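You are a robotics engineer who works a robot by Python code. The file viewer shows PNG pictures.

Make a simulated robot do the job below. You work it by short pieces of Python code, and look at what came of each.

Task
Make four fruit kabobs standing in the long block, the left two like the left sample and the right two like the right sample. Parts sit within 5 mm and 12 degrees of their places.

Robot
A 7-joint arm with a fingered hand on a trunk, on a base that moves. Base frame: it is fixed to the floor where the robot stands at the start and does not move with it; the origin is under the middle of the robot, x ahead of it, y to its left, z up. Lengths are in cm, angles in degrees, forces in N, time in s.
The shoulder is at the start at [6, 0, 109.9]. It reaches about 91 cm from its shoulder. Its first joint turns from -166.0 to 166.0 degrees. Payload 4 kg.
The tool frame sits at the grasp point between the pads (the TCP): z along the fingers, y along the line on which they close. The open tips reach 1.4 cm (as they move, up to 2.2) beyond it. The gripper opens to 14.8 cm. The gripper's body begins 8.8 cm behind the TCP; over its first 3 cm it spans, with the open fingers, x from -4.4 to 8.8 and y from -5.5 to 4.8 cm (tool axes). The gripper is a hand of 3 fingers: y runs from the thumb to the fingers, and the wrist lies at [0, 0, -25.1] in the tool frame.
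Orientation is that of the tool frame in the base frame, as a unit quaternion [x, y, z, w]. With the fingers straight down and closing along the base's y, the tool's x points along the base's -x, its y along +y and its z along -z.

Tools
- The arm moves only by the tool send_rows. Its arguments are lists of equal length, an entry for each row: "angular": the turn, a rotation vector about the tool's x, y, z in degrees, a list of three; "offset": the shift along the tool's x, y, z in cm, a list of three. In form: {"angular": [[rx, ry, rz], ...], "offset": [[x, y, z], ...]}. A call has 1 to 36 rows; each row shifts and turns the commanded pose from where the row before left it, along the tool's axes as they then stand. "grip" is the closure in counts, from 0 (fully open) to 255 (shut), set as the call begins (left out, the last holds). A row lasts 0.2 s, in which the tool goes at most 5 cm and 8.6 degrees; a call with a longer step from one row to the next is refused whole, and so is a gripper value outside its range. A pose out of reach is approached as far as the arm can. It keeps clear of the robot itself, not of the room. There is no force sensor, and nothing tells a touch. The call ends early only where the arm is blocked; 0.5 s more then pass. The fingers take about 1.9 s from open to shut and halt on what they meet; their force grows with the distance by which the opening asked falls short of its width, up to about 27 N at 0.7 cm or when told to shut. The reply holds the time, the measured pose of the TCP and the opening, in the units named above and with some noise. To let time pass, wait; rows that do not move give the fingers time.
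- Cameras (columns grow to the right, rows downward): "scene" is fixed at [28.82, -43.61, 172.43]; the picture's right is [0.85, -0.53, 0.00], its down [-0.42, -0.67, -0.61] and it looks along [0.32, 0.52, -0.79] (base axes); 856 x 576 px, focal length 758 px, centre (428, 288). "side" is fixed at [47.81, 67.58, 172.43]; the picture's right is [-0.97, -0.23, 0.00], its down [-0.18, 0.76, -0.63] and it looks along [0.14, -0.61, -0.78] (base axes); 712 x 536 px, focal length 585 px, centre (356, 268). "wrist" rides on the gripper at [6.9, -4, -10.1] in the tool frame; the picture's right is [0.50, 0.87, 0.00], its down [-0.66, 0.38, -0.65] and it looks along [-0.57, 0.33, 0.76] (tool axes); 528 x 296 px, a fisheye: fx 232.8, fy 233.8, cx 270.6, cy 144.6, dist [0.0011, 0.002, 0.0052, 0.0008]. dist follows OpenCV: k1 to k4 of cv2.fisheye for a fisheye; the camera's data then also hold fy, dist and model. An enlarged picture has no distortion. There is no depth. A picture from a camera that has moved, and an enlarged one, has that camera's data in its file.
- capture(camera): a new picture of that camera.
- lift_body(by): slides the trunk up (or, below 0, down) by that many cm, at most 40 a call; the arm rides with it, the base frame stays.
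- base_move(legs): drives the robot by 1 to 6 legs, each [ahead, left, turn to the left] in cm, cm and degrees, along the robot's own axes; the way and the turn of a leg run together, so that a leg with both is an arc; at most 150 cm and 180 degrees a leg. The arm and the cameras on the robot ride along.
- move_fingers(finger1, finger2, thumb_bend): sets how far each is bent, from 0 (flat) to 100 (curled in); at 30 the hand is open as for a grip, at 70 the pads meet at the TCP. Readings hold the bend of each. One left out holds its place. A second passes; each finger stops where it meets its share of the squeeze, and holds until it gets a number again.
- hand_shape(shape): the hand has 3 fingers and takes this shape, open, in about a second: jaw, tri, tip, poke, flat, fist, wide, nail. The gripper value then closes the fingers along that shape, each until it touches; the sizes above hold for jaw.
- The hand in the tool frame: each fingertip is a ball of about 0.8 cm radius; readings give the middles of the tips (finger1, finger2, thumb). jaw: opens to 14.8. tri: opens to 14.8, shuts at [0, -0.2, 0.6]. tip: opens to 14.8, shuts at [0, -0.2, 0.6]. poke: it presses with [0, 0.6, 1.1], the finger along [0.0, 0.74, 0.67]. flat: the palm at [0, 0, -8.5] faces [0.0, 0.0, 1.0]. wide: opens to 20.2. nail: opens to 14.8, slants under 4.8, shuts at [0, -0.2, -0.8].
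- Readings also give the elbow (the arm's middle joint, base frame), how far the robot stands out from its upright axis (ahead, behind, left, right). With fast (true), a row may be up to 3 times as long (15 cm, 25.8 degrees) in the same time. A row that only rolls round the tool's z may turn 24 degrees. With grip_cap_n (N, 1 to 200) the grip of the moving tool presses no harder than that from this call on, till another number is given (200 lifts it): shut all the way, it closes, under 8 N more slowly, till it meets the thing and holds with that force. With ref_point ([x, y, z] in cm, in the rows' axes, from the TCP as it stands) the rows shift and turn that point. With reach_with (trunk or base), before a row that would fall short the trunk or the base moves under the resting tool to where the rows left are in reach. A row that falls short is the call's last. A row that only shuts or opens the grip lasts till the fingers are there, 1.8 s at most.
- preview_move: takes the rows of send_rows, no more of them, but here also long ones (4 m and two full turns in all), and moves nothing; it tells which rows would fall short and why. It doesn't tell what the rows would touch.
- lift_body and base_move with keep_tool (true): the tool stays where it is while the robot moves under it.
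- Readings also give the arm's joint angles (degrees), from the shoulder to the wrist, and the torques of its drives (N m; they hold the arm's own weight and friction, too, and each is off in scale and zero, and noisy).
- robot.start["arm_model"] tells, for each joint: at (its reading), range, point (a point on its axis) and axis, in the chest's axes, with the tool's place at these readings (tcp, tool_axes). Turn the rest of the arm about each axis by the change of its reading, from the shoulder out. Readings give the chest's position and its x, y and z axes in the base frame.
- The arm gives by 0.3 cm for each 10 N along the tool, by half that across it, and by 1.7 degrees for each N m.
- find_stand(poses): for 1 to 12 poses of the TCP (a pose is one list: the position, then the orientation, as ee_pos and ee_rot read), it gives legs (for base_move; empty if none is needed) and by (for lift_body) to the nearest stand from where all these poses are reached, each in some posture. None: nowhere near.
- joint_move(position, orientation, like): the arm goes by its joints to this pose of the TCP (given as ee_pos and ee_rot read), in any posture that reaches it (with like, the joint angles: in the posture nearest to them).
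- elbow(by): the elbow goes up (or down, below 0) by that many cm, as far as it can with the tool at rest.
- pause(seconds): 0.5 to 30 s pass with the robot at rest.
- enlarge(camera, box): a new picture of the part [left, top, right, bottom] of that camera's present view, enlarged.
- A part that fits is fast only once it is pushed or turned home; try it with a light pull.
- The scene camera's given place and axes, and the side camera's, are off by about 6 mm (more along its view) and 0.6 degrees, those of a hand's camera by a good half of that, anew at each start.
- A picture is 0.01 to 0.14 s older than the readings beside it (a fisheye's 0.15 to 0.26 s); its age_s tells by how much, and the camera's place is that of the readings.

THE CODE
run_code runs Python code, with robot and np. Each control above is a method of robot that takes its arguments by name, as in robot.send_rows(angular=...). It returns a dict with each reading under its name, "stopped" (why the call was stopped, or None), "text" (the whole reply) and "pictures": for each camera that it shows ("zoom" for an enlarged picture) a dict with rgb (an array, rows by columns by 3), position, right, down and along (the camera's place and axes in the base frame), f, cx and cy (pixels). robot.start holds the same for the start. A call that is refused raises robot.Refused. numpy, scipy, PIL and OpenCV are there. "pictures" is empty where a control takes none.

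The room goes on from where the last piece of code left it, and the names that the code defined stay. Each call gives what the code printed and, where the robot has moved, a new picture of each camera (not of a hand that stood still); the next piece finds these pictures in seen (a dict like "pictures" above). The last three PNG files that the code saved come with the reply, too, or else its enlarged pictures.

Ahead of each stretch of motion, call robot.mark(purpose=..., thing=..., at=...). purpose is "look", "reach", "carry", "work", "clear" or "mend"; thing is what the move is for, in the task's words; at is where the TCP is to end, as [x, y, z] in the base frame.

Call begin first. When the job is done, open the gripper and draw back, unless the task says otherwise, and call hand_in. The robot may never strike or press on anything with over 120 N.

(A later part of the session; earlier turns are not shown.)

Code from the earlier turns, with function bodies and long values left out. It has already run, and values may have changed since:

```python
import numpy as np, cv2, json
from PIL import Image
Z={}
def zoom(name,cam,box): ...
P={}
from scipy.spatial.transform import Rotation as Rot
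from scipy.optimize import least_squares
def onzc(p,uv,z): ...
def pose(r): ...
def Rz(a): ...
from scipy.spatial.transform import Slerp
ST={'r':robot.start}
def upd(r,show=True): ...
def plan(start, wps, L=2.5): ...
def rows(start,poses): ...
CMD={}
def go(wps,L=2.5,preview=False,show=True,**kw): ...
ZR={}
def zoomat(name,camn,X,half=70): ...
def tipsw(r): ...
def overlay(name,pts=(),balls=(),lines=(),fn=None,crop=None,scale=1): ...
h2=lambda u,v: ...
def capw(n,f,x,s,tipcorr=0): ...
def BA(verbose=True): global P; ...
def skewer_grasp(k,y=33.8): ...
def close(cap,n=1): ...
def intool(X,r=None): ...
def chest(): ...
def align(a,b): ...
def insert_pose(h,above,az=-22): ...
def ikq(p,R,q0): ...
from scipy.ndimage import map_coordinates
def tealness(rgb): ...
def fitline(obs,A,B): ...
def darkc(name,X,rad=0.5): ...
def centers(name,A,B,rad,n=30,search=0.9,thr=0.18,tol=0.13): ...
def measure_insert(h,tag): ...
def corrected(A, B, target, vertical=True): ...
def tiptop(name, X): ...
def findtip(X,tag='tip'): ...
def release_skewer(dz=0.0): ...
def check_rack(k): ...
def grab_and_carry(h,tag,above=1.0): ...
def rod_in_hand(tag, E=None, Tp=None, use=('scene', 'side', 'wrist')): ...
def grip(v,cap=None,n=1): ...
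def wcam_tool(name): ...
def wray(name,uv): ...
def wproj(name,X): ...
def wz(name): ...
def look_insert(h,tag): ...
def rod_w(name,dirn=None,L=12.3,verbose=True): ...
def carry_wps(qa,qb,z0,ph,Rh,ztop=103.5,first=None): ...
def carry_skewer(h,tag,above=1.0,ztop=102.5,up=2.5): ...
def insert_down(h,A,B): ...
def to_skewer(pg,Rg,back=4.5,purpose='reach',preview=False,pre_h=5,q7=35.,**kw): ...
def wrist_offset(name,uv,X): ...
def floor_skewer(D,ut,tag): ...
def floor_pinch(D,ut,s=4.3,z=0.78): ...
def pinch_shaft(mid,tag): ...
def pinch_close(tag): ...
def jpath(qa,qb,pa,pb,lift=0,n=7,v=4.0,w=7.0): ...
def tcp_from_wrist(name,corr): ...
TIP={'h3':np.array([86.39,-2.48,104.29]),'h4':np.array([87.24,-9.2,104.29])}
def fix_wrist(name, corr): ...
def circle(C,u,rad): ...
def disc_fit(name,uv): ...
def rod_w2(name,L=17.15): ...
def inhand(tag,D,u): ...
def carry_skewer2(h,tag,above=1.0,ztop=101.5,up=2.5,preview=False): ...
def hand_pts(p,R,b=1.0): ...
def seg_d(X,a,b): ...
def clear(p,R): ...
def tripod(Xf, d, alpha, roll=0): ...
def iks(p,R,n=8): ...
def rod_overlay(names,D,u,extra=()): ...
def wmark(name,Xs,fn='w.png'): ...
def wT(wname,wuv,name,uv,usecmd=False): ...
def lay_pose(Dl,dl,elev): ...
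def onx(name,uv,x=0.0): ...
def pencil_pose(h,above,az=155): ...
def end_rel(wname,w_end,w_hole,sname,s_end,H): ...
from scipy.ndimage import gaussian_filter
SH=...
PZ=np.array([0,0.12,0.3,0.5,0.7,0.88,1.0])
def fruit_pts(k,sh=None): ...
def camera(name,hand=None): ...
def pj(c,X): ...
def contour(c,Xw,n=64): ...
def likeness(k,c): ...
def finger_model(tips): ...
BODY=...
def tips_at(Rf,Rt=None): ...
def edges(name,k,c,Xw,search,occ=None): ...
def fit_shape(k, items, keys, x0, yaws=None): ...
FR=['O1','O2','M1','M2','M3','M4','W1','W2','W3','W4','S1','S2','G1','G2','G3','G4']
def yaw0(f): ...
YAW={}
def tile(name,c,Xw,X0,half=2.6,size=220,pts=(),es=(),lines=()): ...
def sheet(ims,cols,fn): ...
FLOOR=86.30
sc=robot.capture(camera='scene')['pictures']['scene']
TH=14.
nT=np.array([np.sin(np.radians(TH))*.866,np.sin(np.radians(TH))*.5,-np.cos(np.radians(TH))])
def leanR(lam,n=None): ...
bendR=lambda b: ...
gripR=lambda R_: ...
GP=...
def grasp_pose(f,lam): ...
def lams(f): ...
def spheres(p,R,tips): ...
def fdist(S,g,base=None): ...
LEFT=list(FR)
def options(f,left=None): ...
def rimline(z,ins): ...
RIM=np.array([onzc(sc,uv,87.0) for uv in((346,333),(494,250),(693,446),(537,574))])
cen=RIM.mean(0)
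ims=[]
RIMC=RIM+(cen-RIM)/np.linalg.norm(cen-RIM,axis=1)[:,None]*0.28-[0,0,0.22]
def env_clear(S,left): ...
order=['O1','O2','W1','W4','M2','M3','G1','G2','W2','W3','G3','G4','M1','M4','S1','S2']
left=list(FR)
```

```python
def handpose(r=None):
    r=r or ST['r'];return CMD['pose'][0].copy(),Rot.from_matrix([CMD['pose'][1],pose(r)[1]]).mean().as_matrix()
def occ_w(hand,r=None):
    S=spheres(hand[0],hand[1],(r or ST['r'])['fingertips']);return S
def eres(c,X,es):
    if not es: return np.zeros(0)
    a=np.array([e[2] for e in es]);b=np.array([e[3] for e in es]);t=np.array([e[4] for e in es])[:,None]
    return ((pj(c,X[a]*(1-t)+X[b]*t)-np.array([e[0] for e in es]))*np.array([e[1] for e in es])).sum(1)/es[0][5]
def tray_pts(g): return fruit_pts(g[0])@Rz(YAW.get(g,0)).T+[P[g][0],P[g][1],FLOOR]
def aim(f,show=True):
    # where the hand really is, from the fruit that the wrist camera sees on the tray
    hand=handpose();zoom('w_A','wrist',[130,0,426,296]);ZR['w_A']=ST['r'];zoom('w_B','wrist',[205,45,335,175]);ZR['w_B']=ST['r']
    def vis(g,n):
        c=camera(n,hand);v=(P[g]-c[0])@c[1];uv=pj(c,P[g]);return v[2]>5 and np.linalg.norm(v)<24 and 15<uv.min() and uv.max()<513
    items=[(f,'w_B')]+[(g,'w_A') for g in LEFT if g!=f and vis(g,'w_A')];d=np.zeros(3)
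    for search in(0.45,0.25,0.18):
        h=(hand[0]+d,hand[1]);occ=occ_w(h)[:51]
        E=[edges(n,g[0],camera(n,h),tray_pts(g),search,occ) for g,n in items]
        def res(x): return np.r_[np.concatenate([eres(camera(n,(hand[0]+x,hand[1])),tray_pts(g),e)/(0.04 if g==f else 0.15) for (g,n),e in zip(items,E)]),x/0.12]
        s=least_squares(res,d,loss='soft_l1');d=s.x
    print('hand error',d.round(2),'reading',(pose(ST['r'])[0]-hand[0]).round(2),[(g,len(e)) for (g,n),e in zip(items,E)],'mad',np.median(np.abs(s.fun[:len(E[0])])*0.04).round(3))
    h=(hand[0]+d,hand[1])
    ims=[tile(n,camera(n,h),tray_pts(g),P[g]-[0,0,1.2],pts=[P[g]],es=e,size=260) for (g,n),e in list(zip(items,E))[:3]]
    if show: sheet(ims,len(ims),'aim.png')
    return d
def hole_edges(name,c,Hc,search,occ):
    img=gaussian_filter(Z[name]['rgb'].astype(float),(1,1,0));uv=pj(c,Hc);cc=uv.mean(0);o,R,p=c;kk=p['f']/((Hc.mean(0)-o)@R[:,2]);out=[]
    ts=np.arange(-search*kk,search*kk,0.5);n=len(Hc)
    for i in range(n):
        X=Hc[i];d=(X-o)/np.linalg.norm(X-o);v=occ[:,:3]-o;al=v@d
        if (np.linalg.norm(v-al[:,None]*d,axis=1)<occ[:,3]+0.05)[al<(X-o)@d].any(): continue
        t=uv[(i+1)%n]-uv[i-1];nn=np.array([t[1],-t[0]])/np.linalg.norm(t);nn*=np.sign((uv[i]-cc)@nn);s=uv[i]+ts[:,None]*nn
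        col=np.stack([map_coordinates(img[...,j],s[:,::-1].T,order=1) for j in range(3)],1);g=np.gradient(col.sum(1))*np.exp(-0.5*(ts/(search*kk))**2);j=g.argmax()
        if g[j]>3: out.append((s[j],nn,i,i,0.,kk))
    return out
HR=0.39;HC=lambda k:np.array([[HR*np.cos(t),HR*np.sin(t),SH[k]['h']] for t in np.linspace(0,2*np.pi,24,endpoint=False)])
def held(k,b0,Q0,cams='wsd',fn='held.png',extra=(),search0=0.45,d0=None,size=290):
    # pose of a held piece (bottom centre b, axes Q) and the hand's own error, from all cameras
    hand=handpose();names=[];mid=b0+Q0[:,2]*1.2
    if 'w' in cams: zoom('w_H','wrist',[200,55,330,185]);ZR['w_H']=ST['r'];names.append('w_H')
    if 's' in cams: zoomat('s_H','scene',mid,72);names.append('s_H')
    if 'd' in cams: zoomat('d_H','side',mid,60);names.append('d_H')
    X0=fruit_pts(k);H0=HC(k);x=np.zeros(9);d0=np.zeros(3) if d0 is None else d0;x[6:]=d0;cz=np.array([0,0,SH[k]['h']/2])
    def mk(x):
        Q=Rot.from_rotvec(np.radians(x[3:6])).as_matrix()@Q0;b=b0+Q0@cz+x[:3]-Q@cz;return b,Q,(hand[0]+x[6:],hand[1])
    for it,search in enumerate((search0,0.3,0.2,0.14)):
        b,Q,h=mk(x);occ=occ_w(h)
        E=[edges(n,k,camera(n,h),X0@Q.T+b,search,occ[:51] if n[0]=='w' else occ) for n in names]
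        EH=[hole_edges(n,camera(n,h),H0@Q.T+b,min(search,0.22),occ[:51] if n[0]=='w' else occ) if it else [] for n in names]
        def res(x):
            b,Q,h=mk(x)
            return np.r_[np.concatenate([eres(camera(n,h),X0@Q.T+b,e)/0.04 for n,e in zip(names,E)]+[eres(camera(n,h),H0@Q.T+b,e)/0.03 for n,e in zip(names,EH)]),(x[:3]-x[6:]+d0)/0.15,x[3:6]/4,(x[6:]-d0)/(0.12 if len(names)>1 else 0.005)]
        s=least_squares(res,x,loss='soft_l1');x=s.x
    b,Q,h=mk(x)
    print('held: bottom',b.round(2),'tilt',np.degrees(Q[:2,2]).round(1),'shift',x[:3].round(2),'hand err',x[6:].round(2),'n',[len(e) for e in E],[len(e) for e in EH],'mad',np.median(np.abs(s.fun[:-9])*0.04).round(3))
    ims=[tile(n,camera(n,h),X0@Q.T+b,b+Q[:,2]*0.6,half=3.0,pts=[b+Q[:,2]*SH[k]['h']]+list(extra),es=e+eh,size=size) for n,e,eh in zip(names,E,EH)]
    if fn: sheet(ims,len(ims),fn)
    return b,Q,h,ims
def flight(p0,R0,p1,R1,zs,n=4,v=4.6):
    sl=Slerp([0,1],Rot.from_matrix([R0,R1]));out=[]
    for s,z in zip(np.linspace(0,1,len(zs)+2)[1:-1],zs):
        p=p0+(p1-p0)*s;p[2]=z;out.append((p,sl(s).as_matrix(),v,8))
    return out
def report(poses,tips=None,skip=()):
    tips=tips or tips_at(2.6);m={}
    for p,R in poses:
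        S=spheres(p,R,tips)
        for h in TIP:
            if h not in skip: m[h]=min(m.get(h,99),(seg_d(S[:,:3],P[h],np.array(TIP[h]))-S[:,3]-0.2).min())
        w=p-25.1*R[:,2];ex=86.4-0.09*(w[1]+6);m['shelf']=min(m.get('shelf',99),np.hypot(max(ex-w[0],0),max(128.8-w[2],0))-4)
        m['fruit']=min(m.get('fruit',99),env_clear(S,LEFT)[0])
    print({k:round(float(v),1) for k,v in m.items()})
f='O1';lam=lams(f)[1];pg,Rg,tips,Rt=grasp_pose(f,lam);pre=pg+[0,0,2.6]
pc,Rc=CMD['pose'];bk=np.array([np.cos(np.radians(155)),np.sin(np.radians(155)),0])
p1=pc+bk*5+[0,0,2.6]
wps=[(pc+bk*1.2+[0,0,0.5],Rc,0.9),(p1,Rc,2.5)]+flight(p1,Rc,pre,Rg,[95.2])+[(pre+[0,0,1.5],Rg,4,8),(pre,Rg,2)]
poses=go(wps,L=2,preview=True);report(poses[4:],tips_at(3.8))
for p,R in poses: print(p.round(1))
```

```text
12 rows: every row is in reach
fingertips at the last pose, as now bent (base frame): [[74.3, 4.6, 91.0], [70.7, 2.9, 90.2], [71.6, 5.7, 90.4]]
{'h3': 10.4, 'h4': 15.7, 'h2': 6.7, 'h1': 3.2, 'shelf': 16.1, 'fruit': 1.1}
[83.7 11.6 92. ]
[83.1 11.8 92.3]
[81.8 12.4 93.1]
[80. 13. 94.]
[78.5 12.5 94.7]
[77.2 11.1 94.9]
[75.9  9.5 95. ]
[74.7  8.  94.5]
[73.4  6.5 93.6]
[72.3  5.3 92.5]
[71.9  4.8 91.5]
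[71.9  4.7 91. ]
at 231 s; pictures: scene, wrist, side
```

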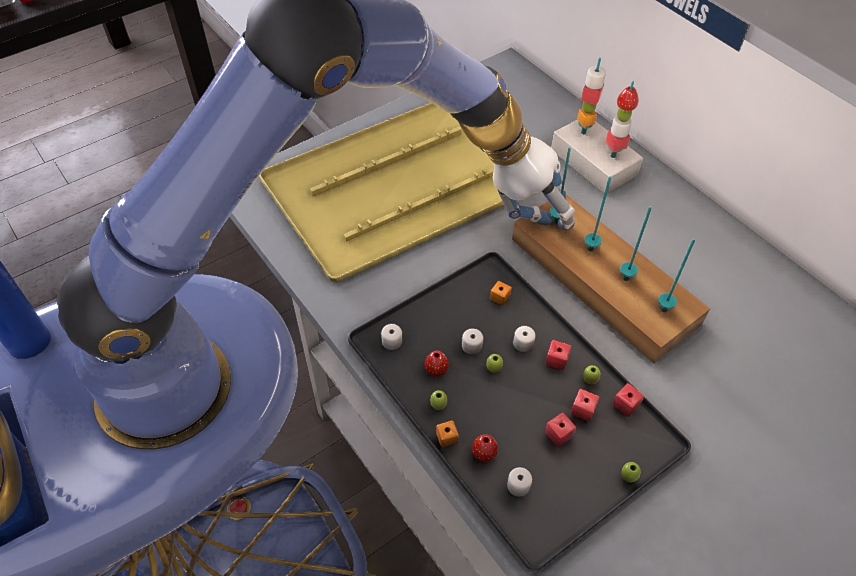

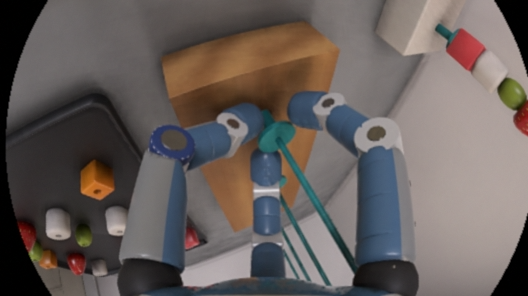

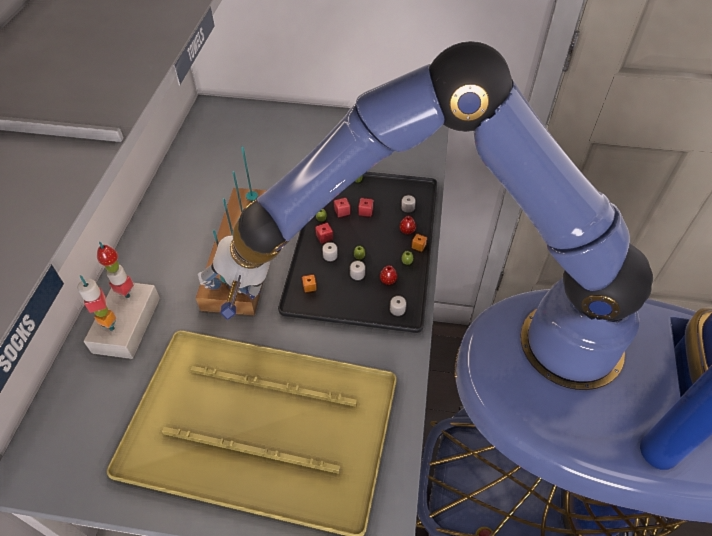

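```python
robot.mark(purpose='reach',thing='orange cube',at=pg.tolist())
r=go(wps,L=2,grip_cap_n=200)
tb=70-(Rt-0.8)/0.185;print(tb)
r=upd(robot.move_fingers(finger1=GP['O']['f'],finger2=GP['O']['f'],thumb_bend=round(tb,1)))
d=aim(f)
def tipcheck(h):
    X=np.array(TIP[h],float);zoomat('s_tip','scene',X,72);zoomat('d_tip','side',X,60)
    return [tile(n,camera(n),None,X,half=1.5,size=160,pts=[X]) for n in('s_tip','d_tip')]
sheet(sum([tipcheck(h) for h in('h1','h2','h3','h4')],[]),4,'tips.png')
```

```text
t 233.5 stopped None pos [71.89, 4.7, 91.12] rot [0.97, 0.209, 0.117, 0.036] w 2.22 bend [59.0, 59.0, 67.0] 
 tips [[2.48, 1.39, 0.59], [-2.47, 1.46, 0.57], [0.0, -1.36, 0.57]] q [35.0, 28.6, 30.3, 116.5, -29.5, 27.0, 81.4] elbow [42.21, 2.45, 137.78] chest [20.02, 12.18, 109.77]
 rows 12 err [ 0.02 -0.02  0.14] [ 0.17 -0.08  0.09]
53.939189189189186
t 234.5 stopped None pos [71.89, 4.68, 91.16] rot [0.97, 0.209, 0.117, 0.036] w 3.09 bend [68.0, 68.0, 54.0] 
 tips [[1.07, 0.59, 0.57], [-1.02, 0.66, 0.62], [-0.06, -3.85, 0.63]] q [35.0, 28.6, 30.3, 116.5, -29.6, 27.0, 81.4] elbow [42.38, 2.77, 138.05] chest [20.01, 12.17, 109.77]
numpy/_core/fromnumeric.py:3860: RuntimeWarning: Mean of empty slice.
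  return _methods._mean(a, axis=axis, dtype=dtype,
numpy/_core/_methods.py:144: RuntimeWarning: invalid value encountered in scalar divide
  ret = ret.dtype.type(ret / rcount)
hand error [ 0.13 -0.02  0.06] reading [ 0.02 -0.04  0.18] [('O1', 0), ('M2', 44), ('M3', 20), ('W1', 26), ('S1', 17), ('G1', 24)] mad nan
at 235 s; pictures: scene, wrist, side, aim.png, tips.png
```

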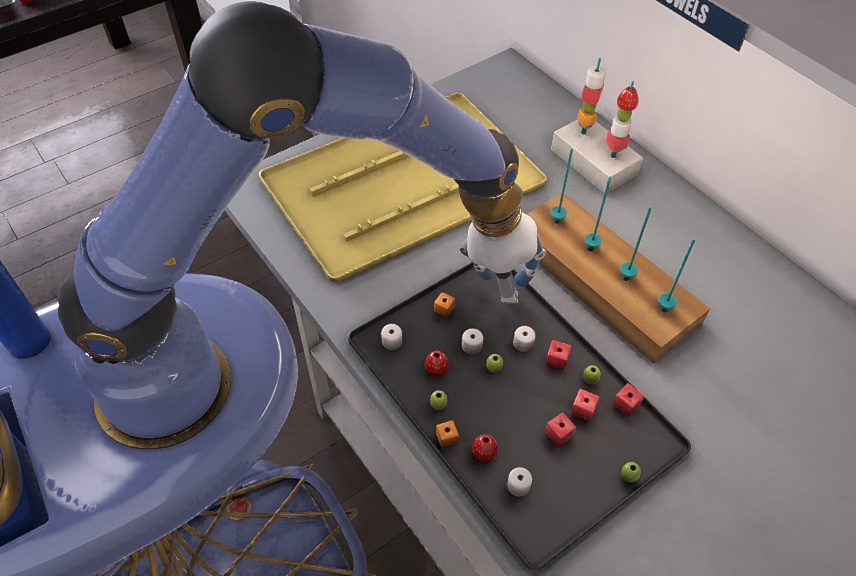

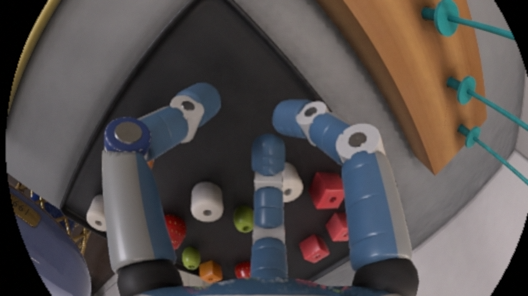

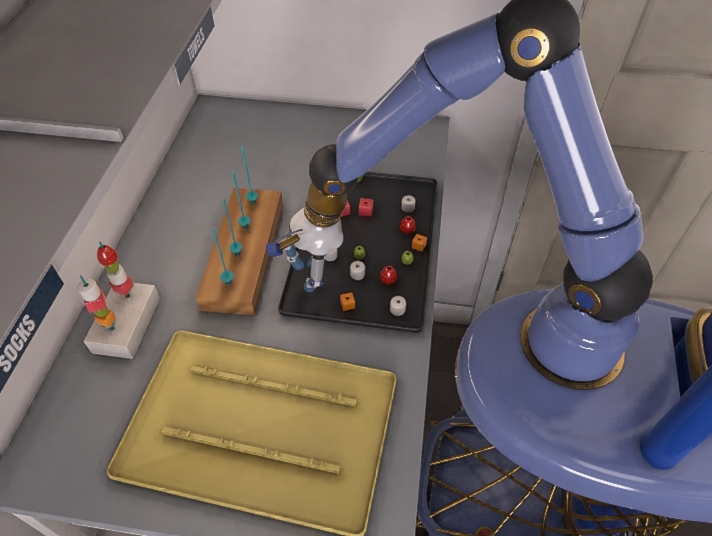

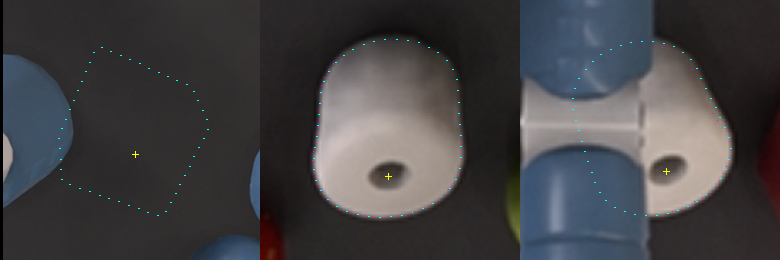

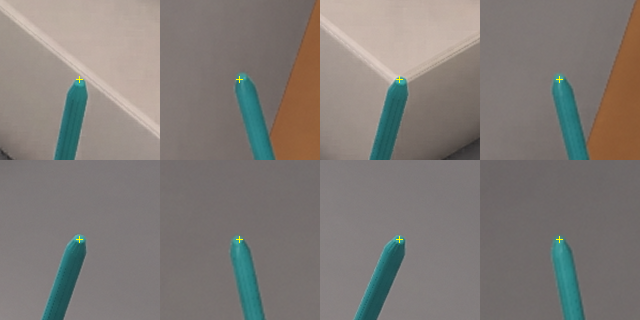

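```python
def refit(f,xy,yaw=None):
    k=f[0];P[f]=np.array([xy[0],xy[1],FLOOR+SH[k]['h']]);zoomat('s_'+f,'scene',P[f]-[0,0,1.2],72);zoomat('d_'+f,'side',P[f]-[0,0,1.2],60)
    x=np.array([xy[0],xy[1],(yaw0(f) if yaw is None else yaw) if k in'OW' else 0.]);X0=fruit_pts(k);mk=lambda x:X0@Rz(x[2]).T+[x[0],x[1],FLOOR];occ=occ_w(handpose());names=['s_'+f,'d_'+f]
    for search in(0.5,0.3,0.2):
        E=[edges(n,k,camera(n),mk(x),search,occ) for n in names];xp=x.copy()
        s=least_squares(lambda x:np.r_[np.concatenate([eres(camera(n),mk(x),e) for n,e in zip(names,E)])/0.03,(x-xp)/[1,1,30]],x,loss='soft_l1');x=s.x
    P[f][:2]=x[:2]
    if k in'OW': YAW[f]=x[2]%90
    print(f,x.round(2),[len(e) for e in E],np.median(np.abs(s.fun))*0.03)
    return [tile(n,camera(n),mk(x),P[f]-[0,0,1.2],pts=[P[f]],es=e) for n,e in zip(names,E)]
X=onzc(seen['scene'],(444.5,300),88.45);print(X)
ims=refit('O1',X[:2])
for g in('M1','M2','S1','M3'):
    zoomat('s_'+g,'scene',P[g]-[0,0,1.2],72);ims.append(tile('s_'+g,camera('s_'+g),tray_pts(g),P[g]-[0,0,1.2],pts=[P[g]]))
sheet(ims,3,'fr.png');print(options('O1'))
```

```text
[63.60309909  8.40446877 88.45      ]
O1 [63.61  8.33 28.42] [64, 64] 0.011957361648531499
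[(88, 1.78, 'rim'), (178, 0.65, 'rim'), (268, 1.47, 'rim'), (358, 0.82, 'rim')]
at 235 s; pictures: fr.png
```

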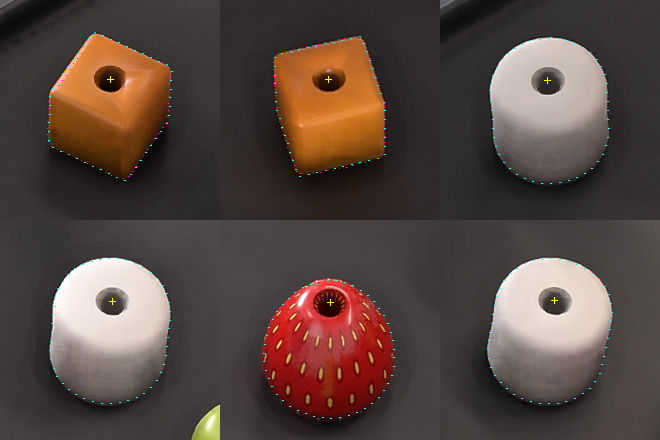

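```python
f='O1';lam=lams(f)[1];pg,Rg,tips,Rt=grasp_pose(f,lam);pre=pg+[0,0,2.8]
pc,Rc=CMD['pose']
wps=flight(pc,Rc,pre,Rg,[92.3],v=3.2)+[(pre,Rg,3)]
robot.mark(purpose='reach',thing='orange cube',at=pg.tolist())
r=go(wps,L=2,grip_cap_n=5)
d=aim(f)
```

```text
t 236.0 stopped None pos [64.26, 6.96, 91.24] rot [0.964, 0.238, 0.116, 0.036] w 3.12 bend [68.0, 68.0, 54.0] 
 tips [[1.01, 0.63, 0.56], [-1.02, 0.66, 0.62], [-0.06, -3.85, 0.63]] q [38.0, 18.2, 32.6, 132.9, -27.0, 19.4, 78.9] elbow [37.51, 5.36, 140.74] chest [20.01, 12.16, 109.77]
 rows 5 err [ 0.11 -0.15  0.06] [-0.26  0.07  0.04]
hand error [ 0.11 -0.11 -0.02] reading [ 0.11 -0.15  0.06] [('O1', 54), ('M1', 5), ('M2', 21), ('M3', 0), ('S1', 26), ('G1', 54)] mad 0.008
at 236 s; pictures: scene, wrist, side, aim.png
```

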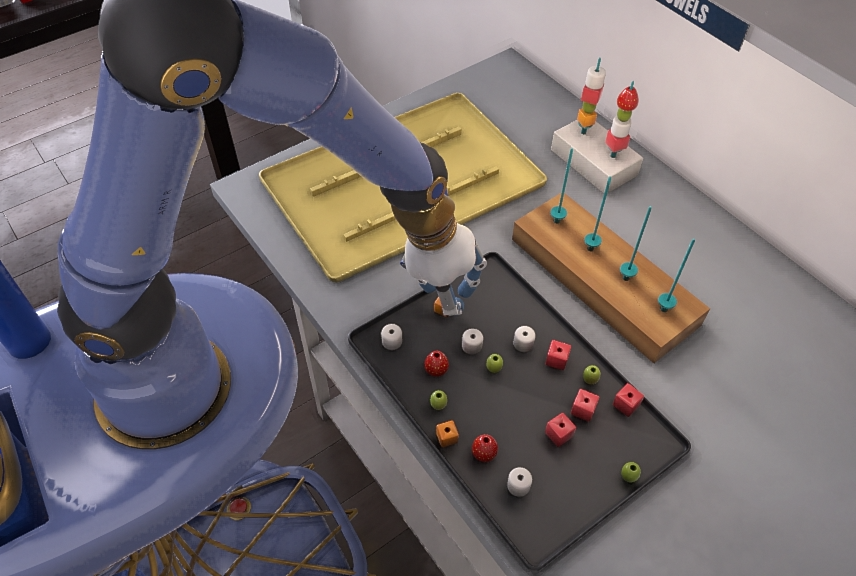

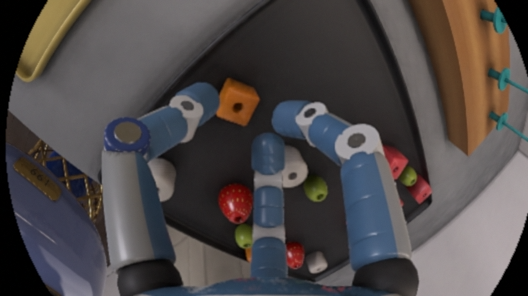

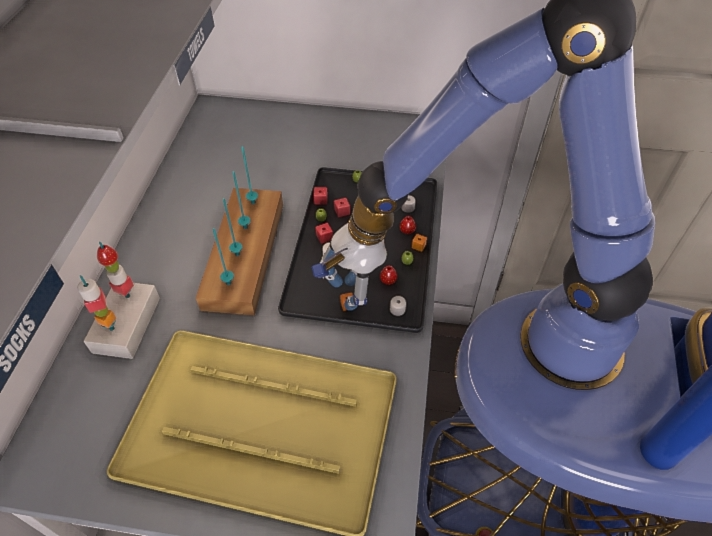

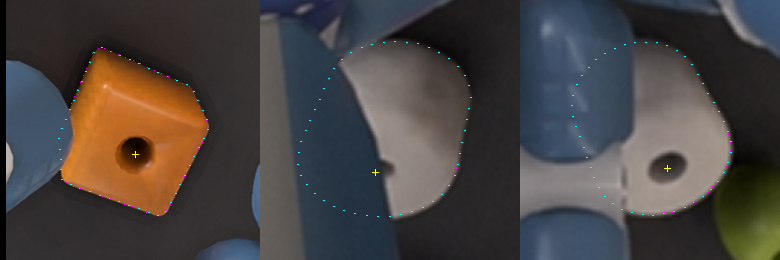

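```python
def descend(f,pg,Rg,d):
    p=pg-d
    r=go([(p+[0,0,1.2],Rg,1.4),(p,Rg,0.7)],L=1.4,grip_cap_n=5);print(r['joint torques']);return r
r=descend(f,pg-Rg[:,1]*0.05,Rg,d)
b0=np.array([P[f][0],P[f][1],FLOOR]);Q0=Rz(YAW[f])
r=upd(robot.move_fingers(thumb_bend=62));r=upd(robot.pause(seconds=0.6));print(r['joint torques'])
b,Q,h,_=held('O',b0,Q0,d0=d)
```

```text
t 237.3 stopped None pos [64.13, 7.2, 88.51] rot [0.964, 0.238, 0.116, 0.035] w 3.11 bend [68.0, 68.0, 53.0] 
 tips [[1.01, 0.63, 0.56], [-1.02, 0.66, 0.62], [-0.06, -3.85, 0.63]] q [30.8, 21.8, 25.1, 133.8, -32.8, 14.5, 84.9] elbow [40.09, 5.14, 139.93] chest [20.01, 12.17, 109.77]
 rows 4 err [ 0.11 -0.06  0.12] [-0.15  0.09  0.05]
[0.57, -9.86, 0.55, -3.33, 0.03, -0.08, -0.04]
t 238.4 stopped None pos [64.09, 7.22, 88.55] rot [0.964, 0.238, 0.116, 0.033] w 2.7 bend [68.0, 68.0, 58.0] 
 tips [[1.01, 0.63, 0.56], [-1.02, 0.66, 0.62], [0.02, -3.53, 0.69]] q [31.4, 21.7, 25.7, 133.8, -32.3, 14.9, 84.3] elbow [39.87, 5.53, 139.75] chest [19.98, 12.18, 109.77]
t 239.0 stopped None pos [64.11, 7.2, 88.51] rot [0.964, 0.238, 0.116, 0.033] w 2.65 bend [68.0, 68.0, 58.0] 
 tips [[1.01, 0.63, 0.56], [-1.02, 0.66, 0.62], [0.01, -3.37, 0.8]] q [31.3, 21.7, 25.6, 133.8, -32.4, 14.8, 84.4] elbow [39.91, 5.54, 140.07] chest [19.99, 12.18, 109.77]
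[0.32, -8.89, -0.42, -3.4, -0.19, -0.11, -0.07]
held: bottom [63.64  8.35 86.3 ] tilt [-0.6 -1.2] shift [ 0.02 -0.   -0.  ] hand err [ 0.07 -0.    0.12] n [46, 7, 30] [24, 0, 24] mad 0.011
at 239 s; pictures: scene, wrist, side, held.png
```

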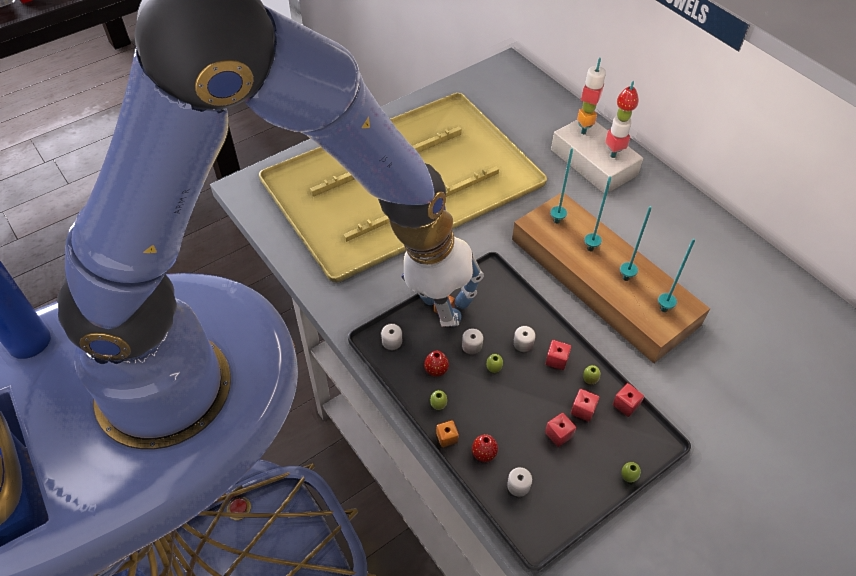

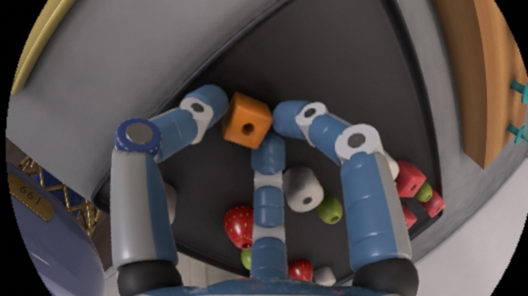

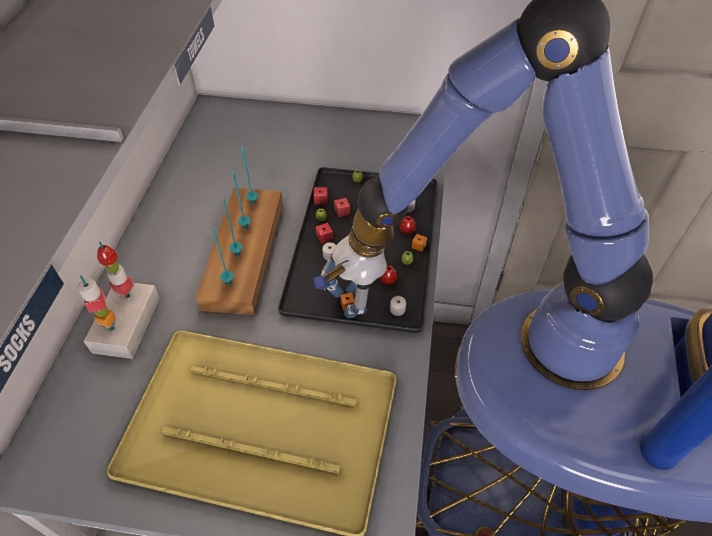

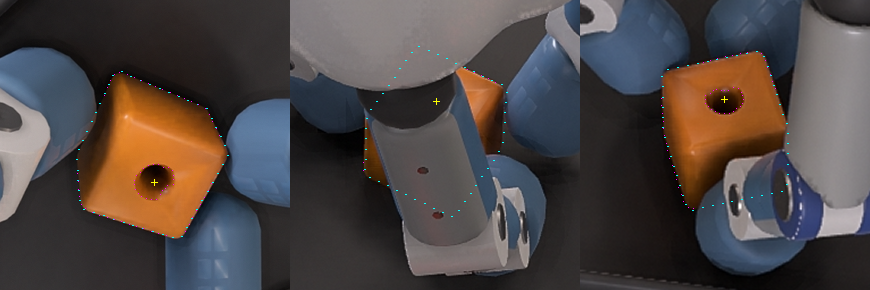

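```python
pc,Rc=CMD['pose'];piv=pc+Rc@np.array([0,0.64,0.6]);Q_=Rot.from_rotvec(Rc[:,0]*np.radians(4.2)).as_matrix()
th=pc+Rc@np.array([0,-3.3,0.6]);print((piv+Q_@(th-piv)-th).round(2))
p2=piv+Q_@(pc-piv);R2=Q_@Rc
r=go([(p2,R2,0.5,2.5)],L=1.0);print(r['joint torques'])
r=upd(robot.move_fingers(thumb_bend=61.5));r=upd(robot.pause(seconds=0.5));print(r['joint torques'])
b,Q,h,_=held('O',b0,Q0,d0=d)
```

```text
[-0.06 -0.01  0.28]
t 240.1 stopped None pos [64.0, 7.11, 88.54] rot [0.964, 0.244, 0.109, -0.001] w 2.49 bend [68.0, 68.0, 59.0] 
 tips [[1.01, 0.63, 0.56], [-1.02, 0.66, 0.62], [0.02, -3.23, 0.85]] q [41.3, 24.4, 34.1, 131.8, -26.9, 17.9, 75.6] elbow [39.76, 2.43, 139.28] chest [20.01, 12.17, 109.76]
 rows 3 err [-0.03 -0.11  0.1 ] [-0.06 -0.1   0.29]
[0.53, -9.19, 0.93, -3.67, 0.09, -0.27, -0.06]
t 241.1 stopped None pos [63.99, 7.11, 88.52] rot [0.964, 0.243, 0.109, -0.001] w 2.08 bend [68.0, 68.0, 61.0] 
 tips [[1.05, 0.62, 0.55], [-1.15, 0.73, 0.61], [0.04, -2.68, 0.76]] q [41.3, 24.4, 34.1, 131.8, -26.9, 17.9, 75.7] elbow [39.76, 2.43, 139.28] chest [20.01, 12.17, 109.77]
t 241.6 stopped None pos [63.99, 7.11, 88.52] rot [0.964, 0.243, 0.109, -0.001] w 2.08 bend [68.0, 68.0, 61.0] 
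 tips [[1.05, 0.62, 0.55], [-1.15, 0.73, 0.61], [0.04, -2.68, 0.76]] q [41.3, 24.4, 34.1, 131.8, -26.9, 17.9, 75.7] elbow [39.76, 2.43, 139.28] chest [20.01, 12.17, 109.77]
[0.01, -9.65, 0.92, -3.7, 0.0, -0.23, -0.01]
held: bottom [63.74  8.09 86.39] tilt [-0.9 -1.6] shift [ 0.11 -0.28  0.09] hand err [ 0.08 -0.    0.09] n [39, 11, 26] [24, 0, 24] mad 0.011
at 242 s; pictures: scene, wrist, side, held.png
```

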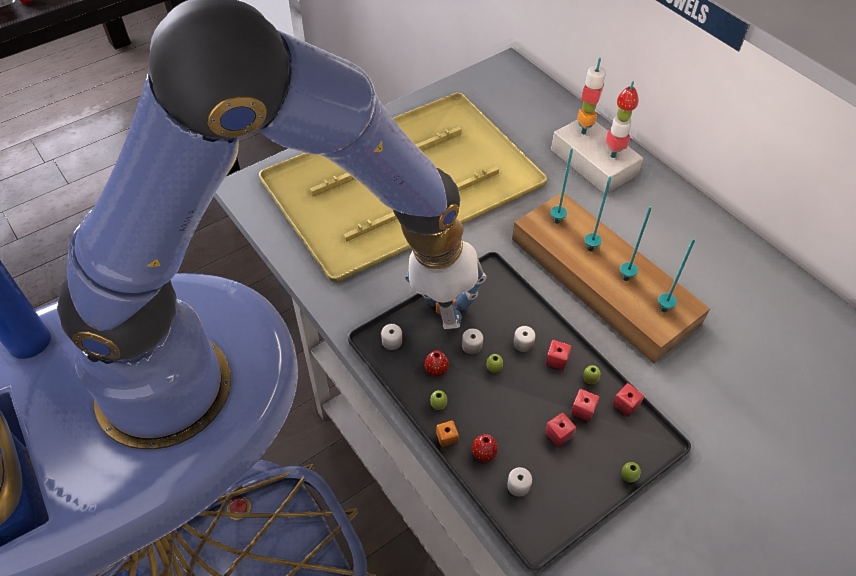

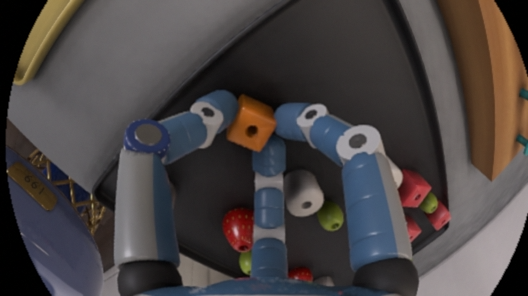

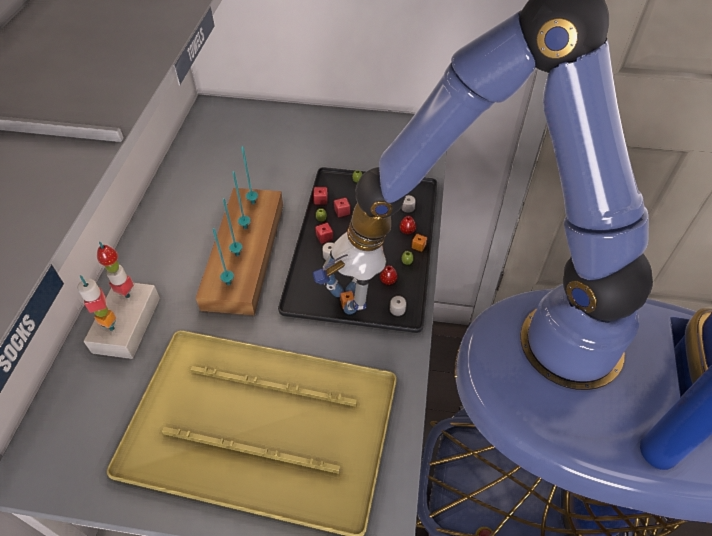

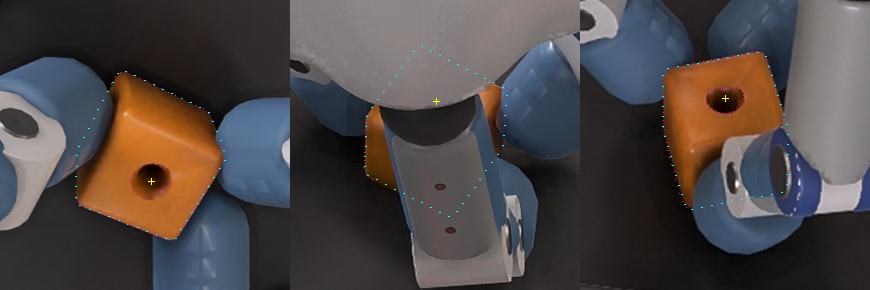

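```python
r=upd(robot.move_fingers(thumb_bend=64.5))
b,Q,h,_=held('O',b,Q,d0=d)
HOLD={}
def set_hold(k,b,Q,h): HOLD.update(k=k,b=h[1].T@(b-h[0]),Q=h[1].T@Q);print('in tool: bottom',HOLD['b'].round(2),'axis',HOLD['Q'][:,2].round(3),'lean',np.degrees(np.arccos(-HOLD['Q'][2,2])).round(1))
set_hold('O',b,Q,h)
def hover_pose(hh,lam,above=1.3,minlean=None):
    n=HOLD['Q'][:,2].copy();R=leanR(lam,n);return np.array(TIP[hh])+[0,0,above]-R@HOLD['b'],R
def carry_path(hh,lam,above=1.3):
    ph,Rh=hover_pose(hh,lam,above);pc,Rc=CMD['pose'];sl=Slerp([0,1],Rot.from_matrix([Rc,Rh]))
    p1=pc+[0,0,3.2];u=ph-p1;u[2]=0;u/=np.linalg.norm(u);p3=ph-u*4.5+[0,0,0.5]
    p3[0]=min(p3[0],ph[0]-3);p2=p1+(p3-p1)*0.45;p2[2]=p1[2]+(p3[2]-p1[2])*0.7
    return [(p1,Rc,1.7),(p2,sl(0.55).as_matrix(),4.6,7.5),(p3,Rh,4.6,7.5),(ph,Rh,2.6)],ph,Rh
wps,ph,Rh=carry_path('h1',190)
poses=go(wps,L=2.5,preview=True);LEFT.remove('O1');report(poses[2:],tips_at(1.2,2.7))
for p,R in poses: print(p.round(1),(p+R@HOLD['b']).round(1),(p-25.1*R[:,2]).round(1))
```

```text
t 242.5 stopped None pos [63.99, 7.1, 88.54] rot [0.964, 0.243, 0.109, -0.001] w 2.1 bend [68.0, 68.0, 61.0] 
 tips [[1.0, 0.68, 0.68], [-0.98, 0.6, 0.65], [-0.04, -2.8, 0.73]] q [41.3, 24.4, 34.1, 131.8, -26.8, 18.0, 75.6] elbow [39.48, 2.66, 139.27] chest [20.01, 12.17, 109.77]
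held: bottom [63.75  8.15 86.36] tilt [-1.8 -1.4] shift [-0.01  0.07 -0.02] hand err [ 0.07 -0.01  0.09] n [38, 10, 23] [24, 0, 24] mad 0.011
in tool: bottom [-0.31 -1.1   2.09] axis [ 0.171  0.056 -0.984] lean 10.4
12 rows: every row is in reach
fingertips at the last pose, as now bent (base frame): [[86.4, 10.0, 107.5], [84.7, 9.1, 107.1], [84.0, 12.6, 106.9]]
{'h3': 10.3, 'h4': 16.2, 'h2': 4.6, 'h1': 2.1, 'shelf': 0.3, 'fruit': 3.3}
[64.   7.2 88.8] [63.7  8.2 86.6] [ 58.8   5.8 113.3]
[64.   7.2 89.7] [63.7  8.2 87.5] [ 58.8   5.8 114.2]
[64.5  7.3 91.6] [64.2  8.2 89.4] [ 59.3   5.9 116.1]
[65.9  7.5 94.4] [65.5  8.4 92.2] [ 60.8   6.2 118.9]
[68.1  7.8 97.9] [67.7  8.7 95.8] [ 63.1   6.6 122.5]
[ 70.7   8.1 101.3] [70.3  9.1 99.2] [ 65.8   7.  125.9]
[ 73.8   8.6 104.2] [ 73.4   9.5 102. ] [ 69.1   7.6 128.8]
[ 77.3   9.1 106.4] [ 76.9  10.  104.2] [ 72.8   8.2 131. ]
[ 80.7   9.5 107.6] [ 80.2  10.4 105.4] [ 76.2   8.7 132.3]
[ 83.3   9.9 107.9] [ 82.8  10.8 105.8] [ 78.8   9.1 132.6]
[ 84.7  10.1 107.8] [ 84.2  11.  105.6] [ 80.2   9.3 132.5]
[ 85.2  10.1 107.8] [ 84.7  11.  105.6] [ 80.7   9.4 132.4]
at 243 s; pictures: scene, wrist, side, held.png
```

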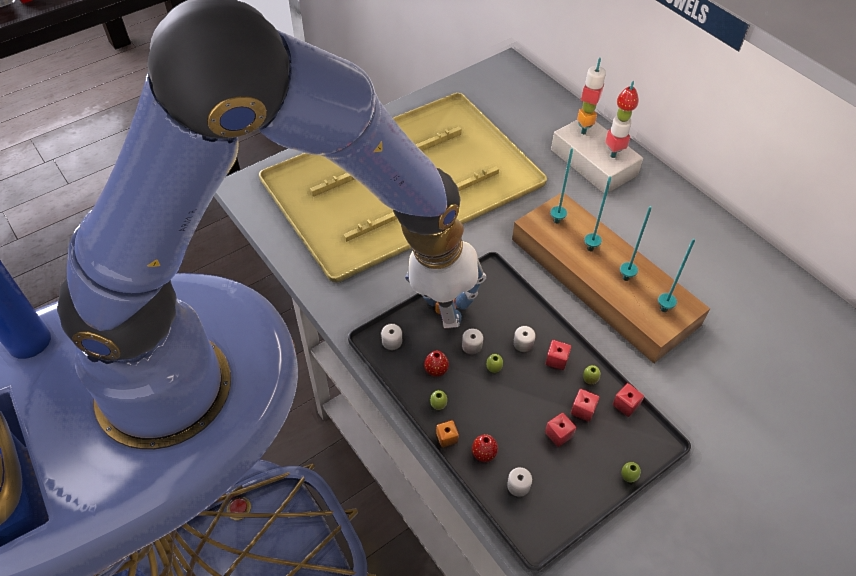

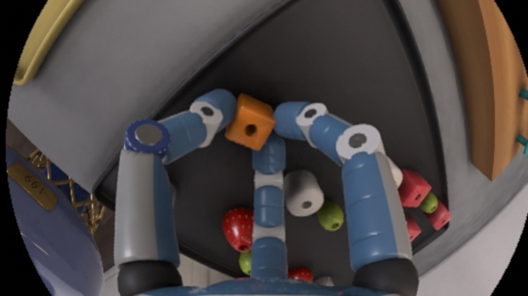

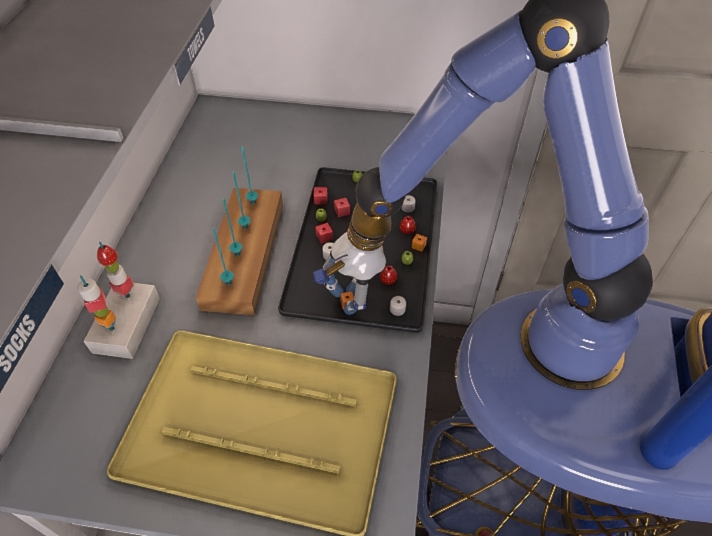

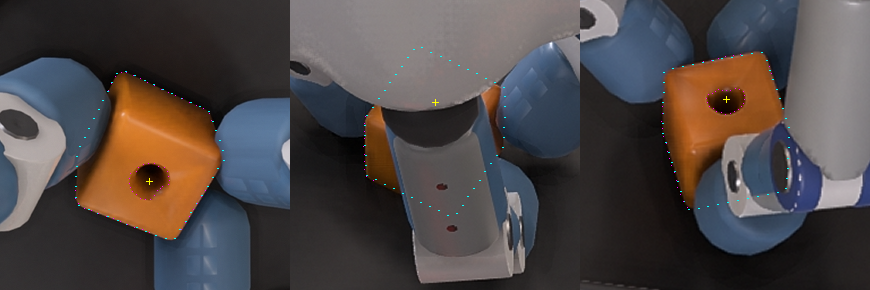

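```python
def shelf_clear(p,R):
    w=p-25.1*R[:,2];ex=86.4-0.09*(w[1]+6);return np.hypot(max(ex-w[0],0),max(128.8-w[2],0))-4
def lean_more(R,deg):
    return Rot.from_rotvec(np.radians(deg)*np.cross([0,0,1.],[np.cos(np.radians(187)),np.sin(np.radians(187)),0])).as_matrix()@R
def hover_pose(hh,lam,above=1.3,need=1.5):
    R0=leanR(lam,HOLD['Q'][:,2].copy())
    for ex in np.arange(0,8,0.25):
        R=lean_more(R0,ex);p=np.array(TIP[hh])+[0,0,above]-R@HOLD['b']
        if shelf_clear(p,R)>=need: break
    HOLD['extra']=ex;return p,R
def look_hover(hh,fn='held.png',d0=None):
    pc,Rc=handpose();return held(HOLD['k'],pc+Rc@HOLD['b'],Rc@HOLD['Q'],extra=[np.array(TIP[hh],float)],fn=fn,d0=pose(ST['r'])[0]-pc if d0 is None else d0)
wps,ph,Rh=carry_path('h1',190);print(HOLD['extra'])
robot.mark(purpose='carry',thing='orange cube',at=ph.tolist())
r=go(wps,L=2.5)
b,Q,h,_=look_hover('h1');print('offset from tip',(b-TIP['h1']).round(2));set_hold('O',b,Q,h)
w=ph-25.1*Rh[:,2];zoomat('s_w','scene',w,110);zoomat('d_w','side',w,90)
sheet([Image.fromarray(Z[n]['rgb']).resize((480,340)) for n in('s_w','d_w')],2,'wr.png')
```

```text
2.75
t 245.4 stopped None pos [84.94, 10.0, 107.83] rot [0.963, 0.243, 0.113, 0.012] w 2.09 bend [68.0, 68.0, 61.0] 
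 tips [[1.04, 0.55, 0.51], [-0.98, 0.6, 0.65], [-0.04, -2.8, 0.73]] q [27.7, 38.4, 42.4, 70.5, -26.1, 67.0, 74.5] elbow [47.2, 3.53, 134.48] chest [20.01, 12.17, 109.79]
 rows 12 err [-0.11 -0.13  0.06] [-0.32  0.03  0.06]
held: bottom [ 84.82  10.95 105.62] tilt [-3.9  2.3] shift [ 0.06 -0.03  0.03] hand err [ 0.07 -0.02  0.07] n [23, 30, 11] [24, 16, 0] mad 0.007
offset from tip [ 0.08 -0.08  1.33]
in tool: bottom [-0.34 -1.05  2.12] axis [ 0.173  0.008 -0.985] lean 10.0
at 245 s; pictures: scene, wrist, side, held.png, wr.png
```

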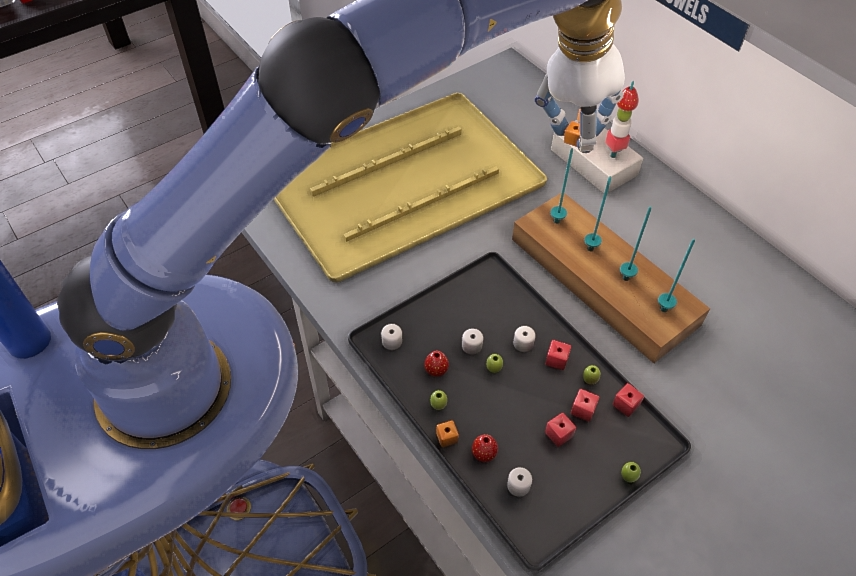

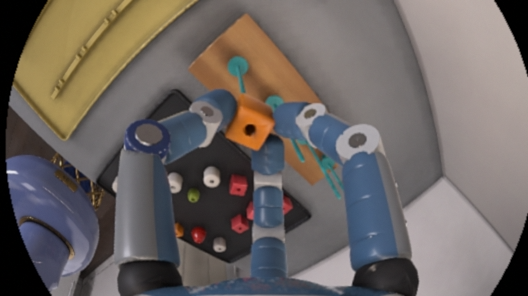

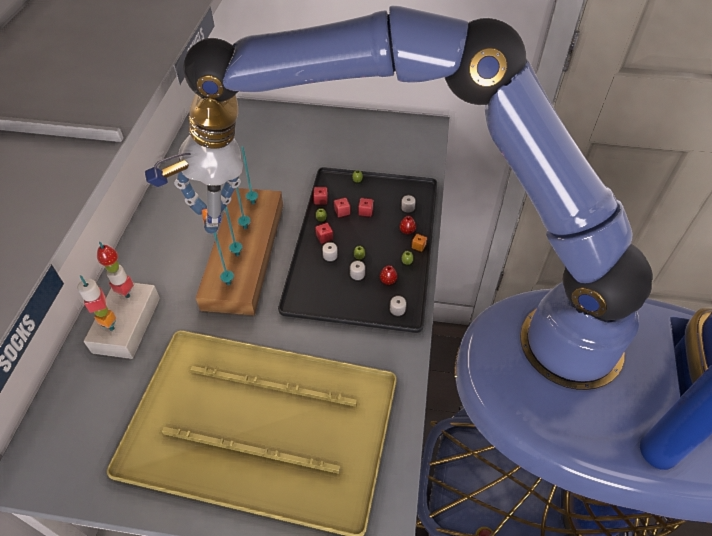

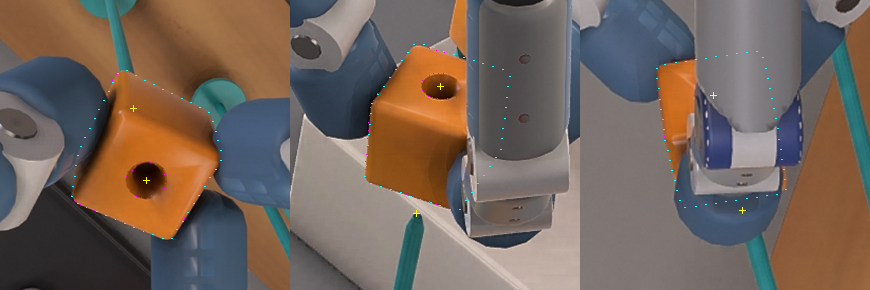

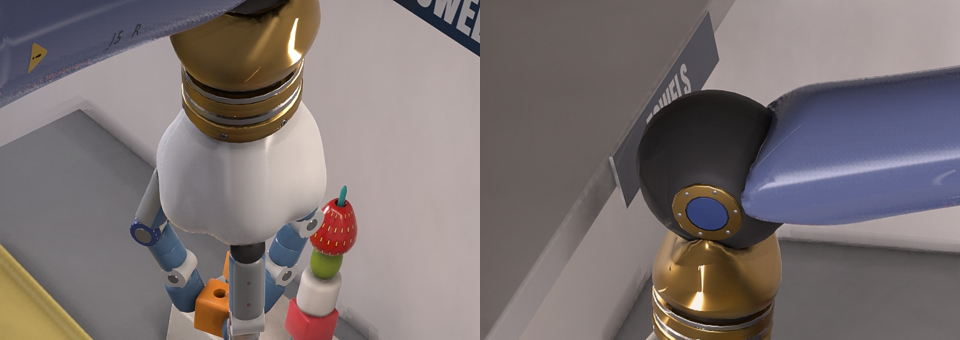

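```python
def thread1(hh,b,Q,depth=0.7,need=1.2):
    pc,Rc=CMD['pose'];T_=np.array(TIP[hh],float);A=align(Q[:,2],[0,0,1.])
    for ex in np.arange(0,8,0.25):
        Qc=lean_more(A,ex);ax=Qc@Q[:,2];tgt=T_-0.3*SH[HOLD['k']]['h']*np.array([ax[0],ax[1],0])+[0,0,0.45]
        p=tgt+Qc@(pc-b);R=Qc@Rc
        if shelf_clear(p,R)>=need: break
    HOLD['extra']=ex;print('extra lean',ex,'move',(tgt-b).round(2))
    robot.mark(purpose='carry',thing=NAME[HOLD['k']],at=(p-[0,0,10]).tolist())
    t0=ST['r']['joint torques'];r=go([(p,R,0.7,2.5),(p-[0,0,0.45+depth],R,0.5)],L=1.2);print(np.round(np.array(r['joint torques'])-t0,2))
    bo=HOLD['b'].copy();b2,Q2,h2_,ims=look_hover(hh,d0=HOLD.get('d'));print('offset from tip',(b2-T_).round(2),'slip in tool',(h2_[1].T@(b2-h2_[0])-bo).round(2));return b2,Q2,h2_
NAME={'O':'orange cube','W':'melon cube','M':'marshmallow','G':'grape','S':'strawberry'}
HOLD['d']=h[0]-CMD['pose'][0]
b,Q,h=thread1('h1',b,Q)
```

```text
extra lean 3.0 move [-0.04  0.09 -0.88]
t 246.7 stopped None pos [85.07, 10.06, 105.83] rot [0.964, 0.24, 0.111, -0.015] w 2.09 bend [68.0, 68.0, 61.0] 
 tips [[1.04, 0.55, 0.51], [-0.98, 0.6, 0.65], [-0.04, -2.8, 0.73]] q [29.0, 40.3, 42.6, 71.4, -24.3, 65.1, 73.4] elbow [47.89, 2.82, 133.62] chest [20.02, 12.17, 109.79]
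 rows 5 err [ 0.03 -0.06  0.13] [-0.04  0.06 -0.02]
[-0.99  0.08  0.16  0.31  0.05  0.01  0.  ]
held: bottom [ 84.85  10.93 103.64] tilt [-3.1 -0. ] shift [ 0.15 -0.13  0.11] hand err [ 0.15 -0.11  0.15] n [23, 31, 12] [24, 24, 0] mad 0.008
offset from tip [ 0.11 -0.1  -0.65] slip in tool [-0.03  0.02  0.03]
at 247 s; pictures: scene, wrist, side, held.png
```

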